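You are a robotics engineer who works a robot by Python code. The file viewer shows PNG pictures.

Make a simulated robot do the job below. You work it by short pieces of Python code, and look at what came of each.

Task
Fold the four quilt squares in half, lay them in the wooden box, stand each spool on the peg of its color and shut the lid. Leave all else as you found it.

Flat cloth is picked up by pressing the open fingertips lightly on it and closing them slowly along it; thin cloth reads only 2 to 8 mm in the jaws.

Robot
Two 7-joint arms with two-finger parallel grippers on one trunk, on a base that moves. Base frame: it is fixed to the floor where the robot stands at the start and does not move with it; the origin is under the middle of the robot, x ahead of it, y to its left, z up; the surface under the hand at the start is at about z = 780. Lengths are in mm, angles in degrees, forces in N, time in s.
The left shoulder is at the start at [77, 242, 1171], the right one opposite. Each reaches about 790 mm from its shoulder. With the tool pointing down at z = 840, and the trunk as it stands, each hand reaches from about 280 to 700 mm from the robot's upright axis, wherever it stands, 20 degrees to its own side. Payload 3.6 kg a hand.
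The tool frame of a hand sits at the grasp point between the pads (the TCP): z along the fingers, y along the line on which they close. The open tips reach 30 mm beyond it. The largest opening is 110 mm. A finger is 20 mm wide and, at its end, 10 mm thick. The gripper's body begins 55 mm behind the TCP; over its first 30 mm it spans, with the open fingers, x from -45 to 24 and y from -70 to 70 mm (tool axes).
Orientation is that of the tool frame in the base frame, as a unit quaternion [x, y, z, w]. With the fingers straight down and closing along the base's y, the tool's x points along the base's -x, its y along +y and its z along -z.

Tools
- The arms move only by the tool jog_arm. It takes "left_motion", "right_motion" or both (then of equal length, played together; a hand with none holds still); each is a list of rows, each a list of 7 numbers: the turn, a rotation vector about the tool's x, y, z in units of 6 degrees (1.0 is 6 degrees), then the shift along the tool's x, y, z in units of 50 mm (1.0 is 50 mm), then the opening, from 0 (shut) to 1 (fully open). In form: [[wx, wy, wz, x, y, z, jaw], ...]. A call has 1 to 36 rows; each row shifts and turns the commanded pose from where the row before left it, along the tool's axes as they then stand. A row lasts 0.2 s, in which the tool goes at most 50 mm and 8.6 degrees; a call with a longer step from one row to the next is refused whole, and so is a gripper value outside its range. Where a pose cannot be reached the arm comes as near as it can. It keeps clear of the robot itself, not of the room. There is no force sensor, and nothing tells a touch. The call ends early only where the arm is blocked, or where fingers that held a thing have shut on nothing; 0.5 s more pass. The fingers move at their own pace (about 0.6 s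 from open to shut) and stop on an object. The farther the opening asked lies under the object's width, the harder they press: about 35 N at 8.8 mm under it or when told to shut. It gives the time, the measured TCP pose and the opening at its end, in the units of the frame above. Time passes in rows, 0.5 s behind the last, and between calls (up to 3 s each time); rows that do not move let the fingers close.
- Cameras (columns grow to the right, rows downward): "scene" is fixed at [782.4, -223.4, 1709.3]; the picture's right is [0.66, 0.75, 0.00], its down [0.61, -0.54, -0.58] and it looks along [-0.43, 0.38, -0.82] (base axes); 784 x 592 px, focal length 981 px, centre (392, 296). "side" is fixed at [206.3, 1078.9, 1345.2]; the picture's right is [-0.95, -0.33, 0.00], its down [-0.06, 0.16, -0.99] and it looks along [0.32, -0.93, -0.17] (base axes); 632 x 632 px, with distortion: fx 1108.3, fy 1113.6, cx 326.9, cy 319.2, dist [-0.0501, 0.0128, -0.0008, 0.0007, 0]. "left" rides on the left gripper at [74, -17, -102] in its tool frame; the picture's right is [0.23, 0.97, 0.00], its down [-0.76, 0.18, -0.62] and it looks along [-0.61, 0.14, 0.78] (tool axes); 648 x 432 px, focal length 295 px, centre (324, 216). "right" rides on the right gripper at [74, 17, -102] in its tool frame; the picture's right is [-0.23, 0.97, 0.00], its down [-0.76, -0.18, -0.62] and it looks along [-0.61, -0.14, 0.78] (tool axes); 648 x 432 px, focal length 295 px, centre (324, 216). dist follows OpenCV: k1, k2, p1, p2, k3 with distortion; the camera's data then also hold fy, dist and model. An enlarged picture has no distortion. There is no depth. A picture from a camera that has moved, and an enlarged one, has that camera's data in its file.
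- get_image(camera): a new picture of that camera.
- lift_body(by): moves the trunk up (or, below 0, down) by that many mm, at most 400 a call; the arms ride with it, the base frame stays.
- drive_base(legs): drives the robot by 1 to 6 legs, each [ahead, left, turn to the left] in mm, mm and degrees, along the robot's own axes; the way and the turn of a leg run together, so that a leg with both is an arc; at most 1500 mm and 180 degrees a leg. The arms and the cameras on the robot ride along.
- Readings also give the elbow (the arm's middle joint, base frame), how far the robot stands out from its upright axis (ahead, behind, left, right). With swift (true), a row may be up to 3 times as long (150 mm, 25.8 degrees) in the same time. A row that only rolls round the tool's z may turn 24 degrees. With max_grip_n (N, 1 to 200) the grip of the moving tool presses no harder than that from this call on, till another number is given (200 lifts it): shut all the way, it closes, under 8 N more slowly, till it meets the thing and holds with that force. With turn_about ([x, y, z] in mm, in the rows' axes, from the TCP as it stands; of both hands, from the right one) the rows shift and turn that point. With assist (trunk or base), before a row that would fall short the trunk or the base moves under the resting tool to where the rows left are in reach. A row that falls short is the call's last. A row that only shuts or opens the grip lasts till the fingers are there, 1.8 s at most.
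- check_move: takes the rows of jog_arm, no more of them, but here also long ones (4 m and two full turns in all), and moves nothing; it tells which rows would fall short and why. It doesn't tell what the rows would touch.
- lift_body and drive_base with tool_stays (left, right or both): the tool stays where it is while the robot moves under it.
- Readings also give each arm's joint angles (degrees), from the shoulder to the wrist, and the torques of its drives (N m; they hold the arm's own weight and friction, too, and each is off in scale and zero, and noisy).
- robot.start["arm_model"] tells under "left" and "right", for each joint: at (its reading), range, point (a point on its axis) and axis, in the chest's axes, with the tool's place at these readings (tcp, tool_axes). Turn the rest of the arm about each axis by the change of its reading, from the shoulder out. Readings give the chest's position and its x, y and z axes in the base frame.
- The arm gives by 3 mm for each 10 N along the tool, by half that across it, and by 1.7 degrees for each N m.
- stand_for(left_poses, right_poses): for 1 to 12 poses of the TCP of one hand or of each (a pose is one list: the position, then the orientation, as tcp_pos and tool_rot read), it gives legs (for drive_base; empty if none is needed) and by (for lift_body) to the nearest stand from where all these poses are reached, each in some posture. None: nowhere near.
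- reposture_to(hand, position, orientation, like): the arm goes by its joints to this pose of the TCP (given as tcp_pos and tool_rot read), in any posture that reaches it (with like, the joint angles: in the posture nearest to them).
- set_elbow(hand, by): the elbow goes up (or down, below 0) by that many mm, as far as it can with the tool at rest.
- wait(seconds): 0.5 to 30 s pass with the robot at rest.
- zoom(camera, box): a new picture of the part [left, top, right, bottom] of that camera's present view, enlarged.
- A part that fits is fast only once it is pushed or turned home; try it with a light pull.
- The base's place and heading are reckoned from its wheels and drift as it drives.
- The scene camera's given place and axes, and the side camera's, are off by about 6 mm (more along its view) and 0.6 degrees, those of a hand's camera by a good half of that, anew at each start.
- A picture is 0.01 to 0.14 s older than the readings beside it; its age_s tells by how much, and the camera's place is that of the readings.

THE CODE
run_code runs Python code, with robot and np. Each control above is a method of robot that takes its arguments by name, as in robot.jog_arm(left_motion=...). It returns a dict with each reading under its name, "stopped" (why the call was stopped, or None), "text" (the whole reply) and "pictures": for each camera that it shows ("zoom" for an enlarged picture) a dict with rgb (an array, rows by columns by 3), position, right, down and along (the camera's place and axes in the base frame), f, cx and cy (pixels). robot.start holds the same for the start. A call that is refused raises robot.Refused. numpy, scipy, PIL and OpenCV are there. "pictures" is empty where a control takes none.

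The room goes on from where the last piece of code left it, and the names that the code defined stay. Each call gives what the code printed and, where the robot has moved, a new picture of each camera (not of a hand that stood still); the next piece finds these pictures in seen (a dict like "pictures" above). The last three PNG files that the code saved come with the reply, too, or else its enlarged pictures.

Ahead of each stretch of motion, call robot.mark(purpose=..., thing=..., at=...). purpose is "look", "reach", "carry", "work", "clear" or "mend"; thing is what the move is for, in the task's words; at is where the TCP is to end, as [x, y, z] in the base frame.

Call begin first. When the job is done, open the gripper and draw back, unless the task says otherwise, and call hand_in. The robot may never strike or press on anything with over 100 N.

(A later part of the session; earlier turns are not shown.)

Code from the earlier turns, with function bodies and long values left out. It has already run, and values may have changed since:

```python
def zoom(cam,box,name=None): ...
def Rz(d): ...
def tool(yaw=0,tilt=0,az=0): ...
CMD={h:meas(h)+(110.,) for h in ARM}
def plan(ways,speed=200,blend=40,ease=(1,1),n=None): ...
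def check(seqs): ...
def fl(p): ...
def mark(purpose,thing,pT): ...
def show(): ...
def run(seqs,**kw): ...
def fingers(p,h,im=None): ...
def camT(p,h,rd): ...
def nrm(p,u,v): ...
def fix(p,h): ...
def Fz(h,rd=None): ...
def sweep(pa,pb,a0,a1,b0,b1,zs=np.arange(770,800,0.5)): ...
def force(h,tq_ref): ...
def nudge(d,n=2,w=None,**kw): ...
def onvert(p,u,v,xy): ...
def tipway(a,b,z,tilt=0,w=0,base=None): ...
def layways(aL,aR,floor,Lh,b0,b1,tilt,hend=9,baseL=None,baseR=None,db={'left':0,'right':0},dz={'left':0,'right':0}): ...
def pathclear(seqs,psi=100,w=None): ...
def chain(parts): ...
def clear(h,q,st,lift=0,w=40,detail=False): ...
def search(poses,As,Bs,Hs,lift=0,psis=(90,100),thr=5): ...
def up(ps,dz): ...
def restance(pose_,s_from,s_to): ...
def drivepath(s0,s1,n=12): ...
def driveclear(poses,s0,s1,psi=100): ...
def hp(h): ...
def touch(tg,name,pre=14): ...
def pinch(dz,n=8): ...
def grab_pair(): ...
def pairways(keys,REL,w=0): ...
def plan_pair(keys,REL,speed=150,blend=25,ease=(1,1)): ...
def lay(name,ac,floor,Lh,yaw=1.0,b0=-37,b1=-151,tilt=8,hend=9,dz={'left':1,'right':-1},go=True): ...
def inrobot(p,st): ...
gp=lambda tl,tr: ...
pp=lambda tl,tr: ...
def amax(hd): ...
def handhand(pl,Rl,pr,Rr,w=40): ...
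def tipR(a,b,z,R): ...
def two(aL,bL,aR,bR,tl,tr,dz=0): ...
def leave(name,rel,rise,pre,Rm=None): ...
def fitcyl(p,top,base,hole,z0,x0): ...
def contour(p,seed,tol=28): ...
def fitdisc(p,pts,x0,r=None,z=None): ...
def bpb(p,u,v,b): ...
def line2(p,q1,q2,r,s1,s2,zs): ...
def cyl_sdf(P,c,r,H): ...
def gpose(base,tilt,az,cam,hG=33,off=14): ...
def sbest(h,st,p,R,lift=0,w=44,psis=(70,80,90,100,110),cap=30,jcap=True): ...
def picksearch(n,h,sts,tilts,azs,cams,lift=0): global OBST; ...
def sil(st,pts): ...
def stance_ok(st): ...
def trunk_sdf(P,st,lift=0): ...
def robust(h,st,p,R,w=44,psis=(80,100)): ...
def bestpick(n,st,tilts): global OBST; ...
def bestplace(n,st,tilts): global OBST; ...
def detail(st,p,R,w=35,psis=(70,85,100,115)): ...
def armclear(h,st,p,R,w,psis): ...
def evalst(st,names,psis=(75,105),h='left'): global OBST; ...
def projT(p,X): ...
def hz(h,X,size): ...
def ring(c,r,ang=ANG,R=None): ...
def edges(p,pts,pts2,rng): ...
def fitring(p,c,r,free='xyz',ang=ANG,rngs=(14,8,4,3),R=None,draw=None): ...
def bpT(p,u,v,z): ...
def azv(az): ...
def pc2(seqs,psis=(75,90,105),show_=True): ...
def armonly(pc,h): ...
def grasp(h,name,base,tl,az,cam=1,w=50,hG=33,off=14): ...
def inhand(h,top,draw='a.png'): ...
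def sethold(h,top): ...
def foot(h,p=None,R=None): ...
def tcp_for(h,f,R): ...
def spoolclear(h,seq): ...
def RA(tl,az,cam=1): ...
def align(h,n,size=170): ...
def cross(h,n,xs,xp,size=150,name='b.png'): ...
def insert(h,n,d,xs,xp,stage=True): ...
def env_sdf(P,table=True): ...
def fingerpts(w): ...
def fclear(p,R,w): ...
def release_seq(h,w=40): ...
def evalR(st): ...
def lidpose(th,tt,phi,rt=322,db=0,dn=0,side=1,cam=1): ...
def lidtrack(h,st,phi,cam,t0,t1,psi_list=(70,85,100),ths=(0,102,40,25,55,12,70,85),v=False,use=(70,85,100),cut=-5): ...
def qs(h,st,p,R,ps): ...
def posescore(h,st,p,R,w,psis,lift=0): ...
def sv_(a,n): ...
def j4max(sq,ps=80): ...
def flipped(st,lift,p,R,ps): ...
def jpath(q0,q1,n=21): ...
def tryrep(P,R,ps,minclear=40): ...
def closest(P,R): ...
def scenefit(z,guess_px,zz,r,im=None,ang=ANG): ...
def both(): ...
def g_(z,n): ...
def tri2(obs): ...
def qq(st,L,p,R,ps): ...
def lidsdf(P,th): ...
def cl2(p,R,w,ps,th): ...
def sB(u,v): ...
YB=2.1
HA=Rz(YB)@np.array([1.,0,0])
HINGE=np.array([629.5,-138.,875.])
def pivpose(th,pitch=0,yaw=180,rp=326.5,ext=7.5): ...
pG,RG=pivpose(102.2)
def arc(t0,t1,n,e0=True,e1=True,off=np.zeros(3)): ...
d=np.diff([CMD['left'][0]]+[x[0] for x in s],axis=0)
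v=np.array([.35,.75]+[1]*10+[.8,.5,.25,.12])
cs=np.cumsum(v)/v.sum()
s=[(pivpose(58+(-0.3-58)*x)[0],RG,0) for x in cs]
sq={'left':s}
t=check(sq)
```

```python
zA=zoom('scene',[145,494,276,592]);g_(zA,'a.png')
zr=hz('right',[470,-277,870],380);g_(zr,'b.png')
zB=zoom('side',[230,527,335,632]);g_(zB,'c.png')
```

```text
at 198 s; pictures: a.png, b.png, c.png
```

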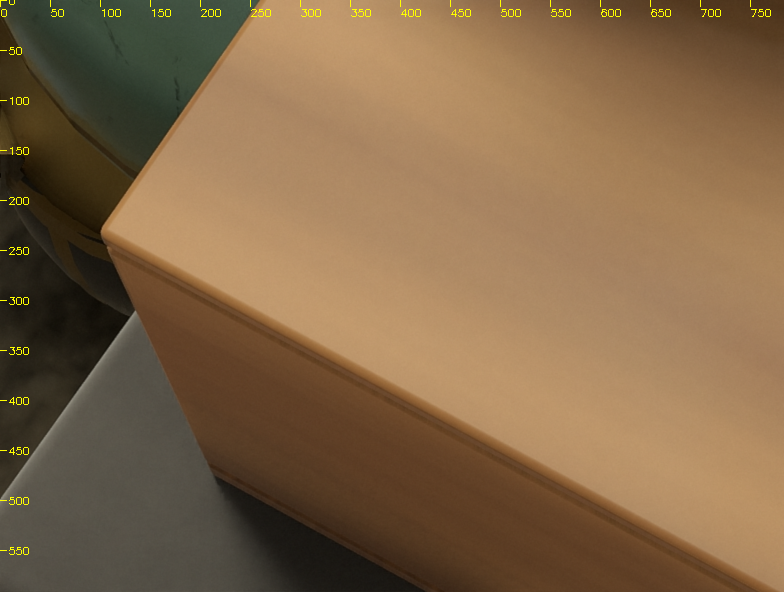

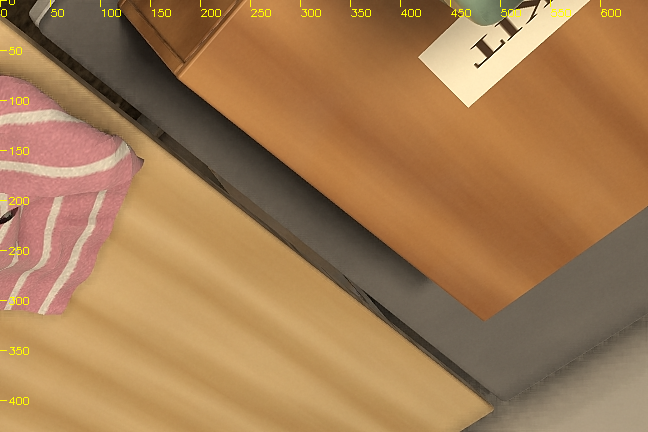

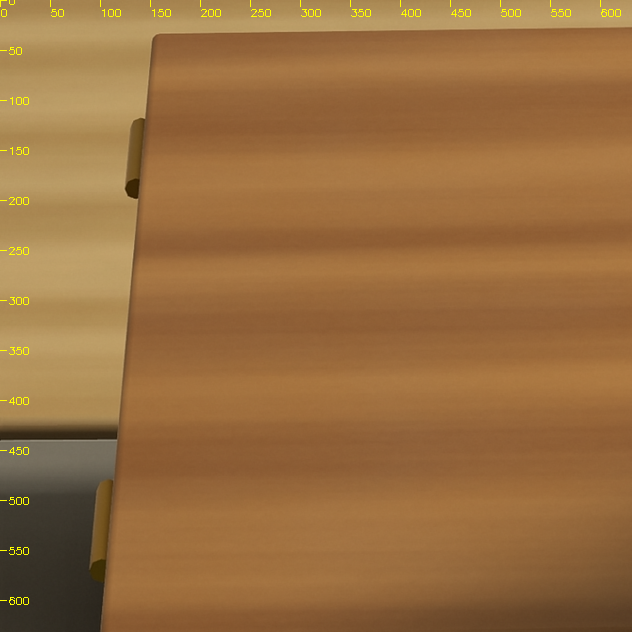

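```python
p,R,_=CMD['left'];pr,Rr,_=CMD['right']
pe=p+[-12,10,165]
sq=chain([({'left':[(p+[0,0,3],R,80)]},dict(n=1,ease=(0,0))),({'left':[(p+[-2,0,4],R,86)]},dict(n=1,ease=(0,0))),({'left':[(p+[-6,0,40],R,95),(pe,R,110)]},dict(speed=200,blend=15))])
sq['left'][0]=(p+[0,0,3],R,80)
n=len(sq['left']);sq['right']=[(pr,Rr,9+(110-9)*min(1,(i+1)/5)) for i in range(n)]
t=check(sq);print(n,t,[round(s[2]) for s in sq['left']])
if t.startswith('every'):
    mark('clear','lid',pe);run(sq);show()
    zA=zoom('scene',[145,494,276,592]);g_(zA,'a.png')
    zr=hz('right',[320,-150,860],330);g_(zr,'b.png')
```

```text
8 every row is in reach [80, 86, 89, 96, 100, 105, 109, 110]
stance [ 82.5 179.4 -61.8] chest z 1426.5 t 200.4
left p [ 291.5 -139.5 1064. ] err [0.3 0.5 0.7] rot err [-0.3  0.3  0. ] w 108.8 q [  48.3   18.4  -75.5  107.    93.5 -123.     6.4] psi 58 tq [12.86, -0.96, 5.71, 4.0, -0.07, -0.09, 0.1]
right p [  92.4 -333.  1233.5] err [-0.2  0.5 -0.2] rot err [ 0.  -0.  -0.1] w 109.8 q [  99.4   59.1 -101.7  124.3 -125.8   87.8 -156. ] psi 96 tq [11.46, -0.14, 5.5, 0.13, -0.19, -0.29, -0.01]
at 200 s; pictures: scene, right, left, side, a.png, b.png
```

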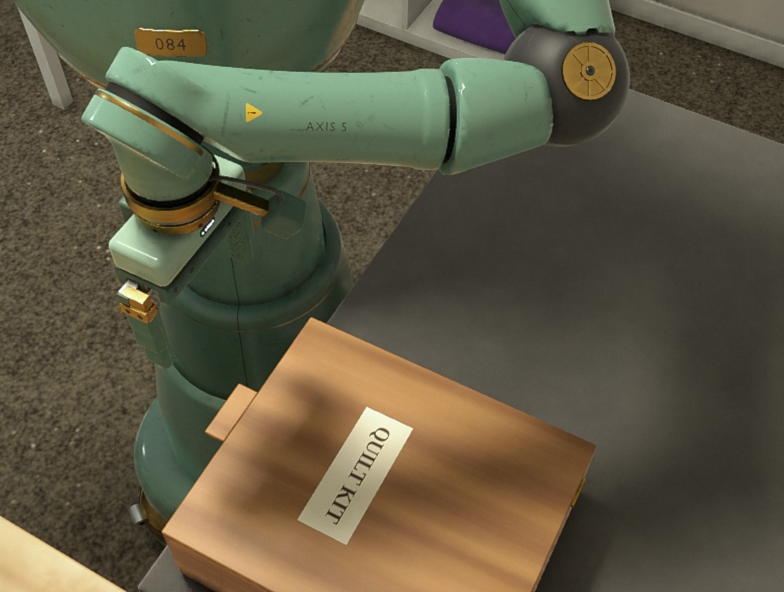

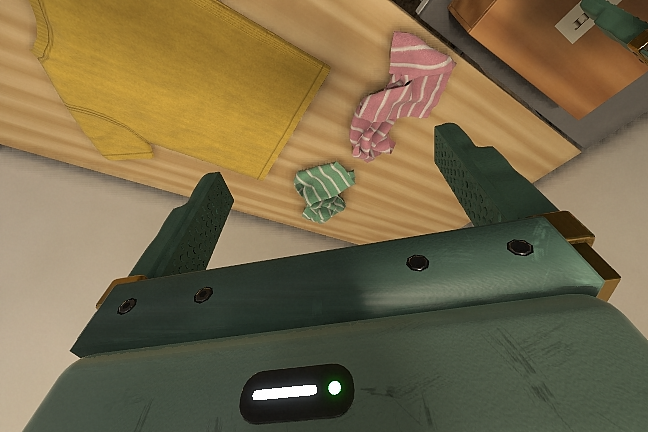

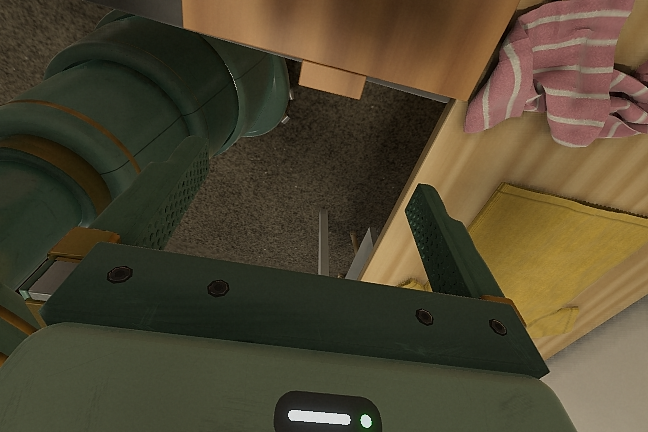

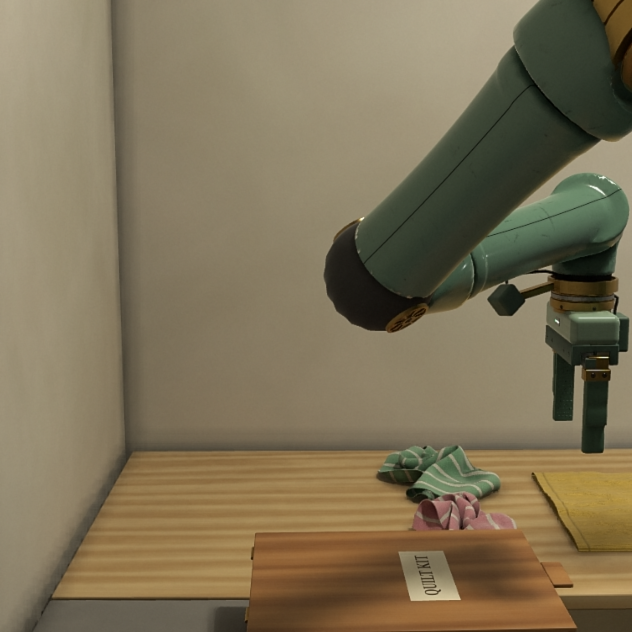

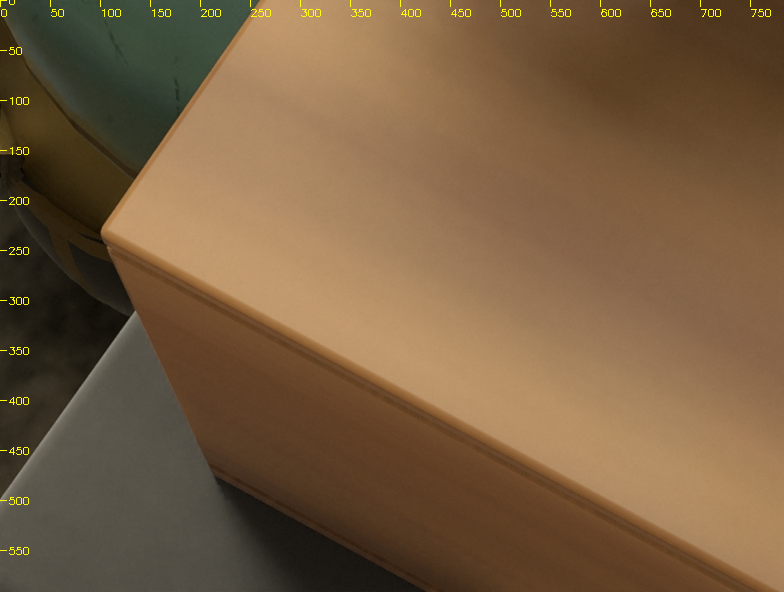

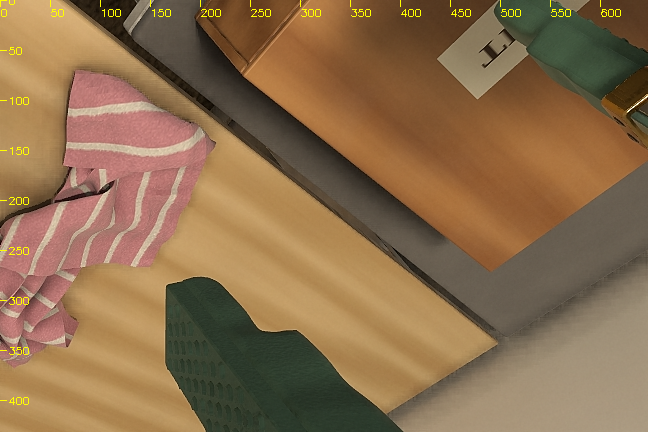

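Request:
hand_in()

```text
Handed in.
```

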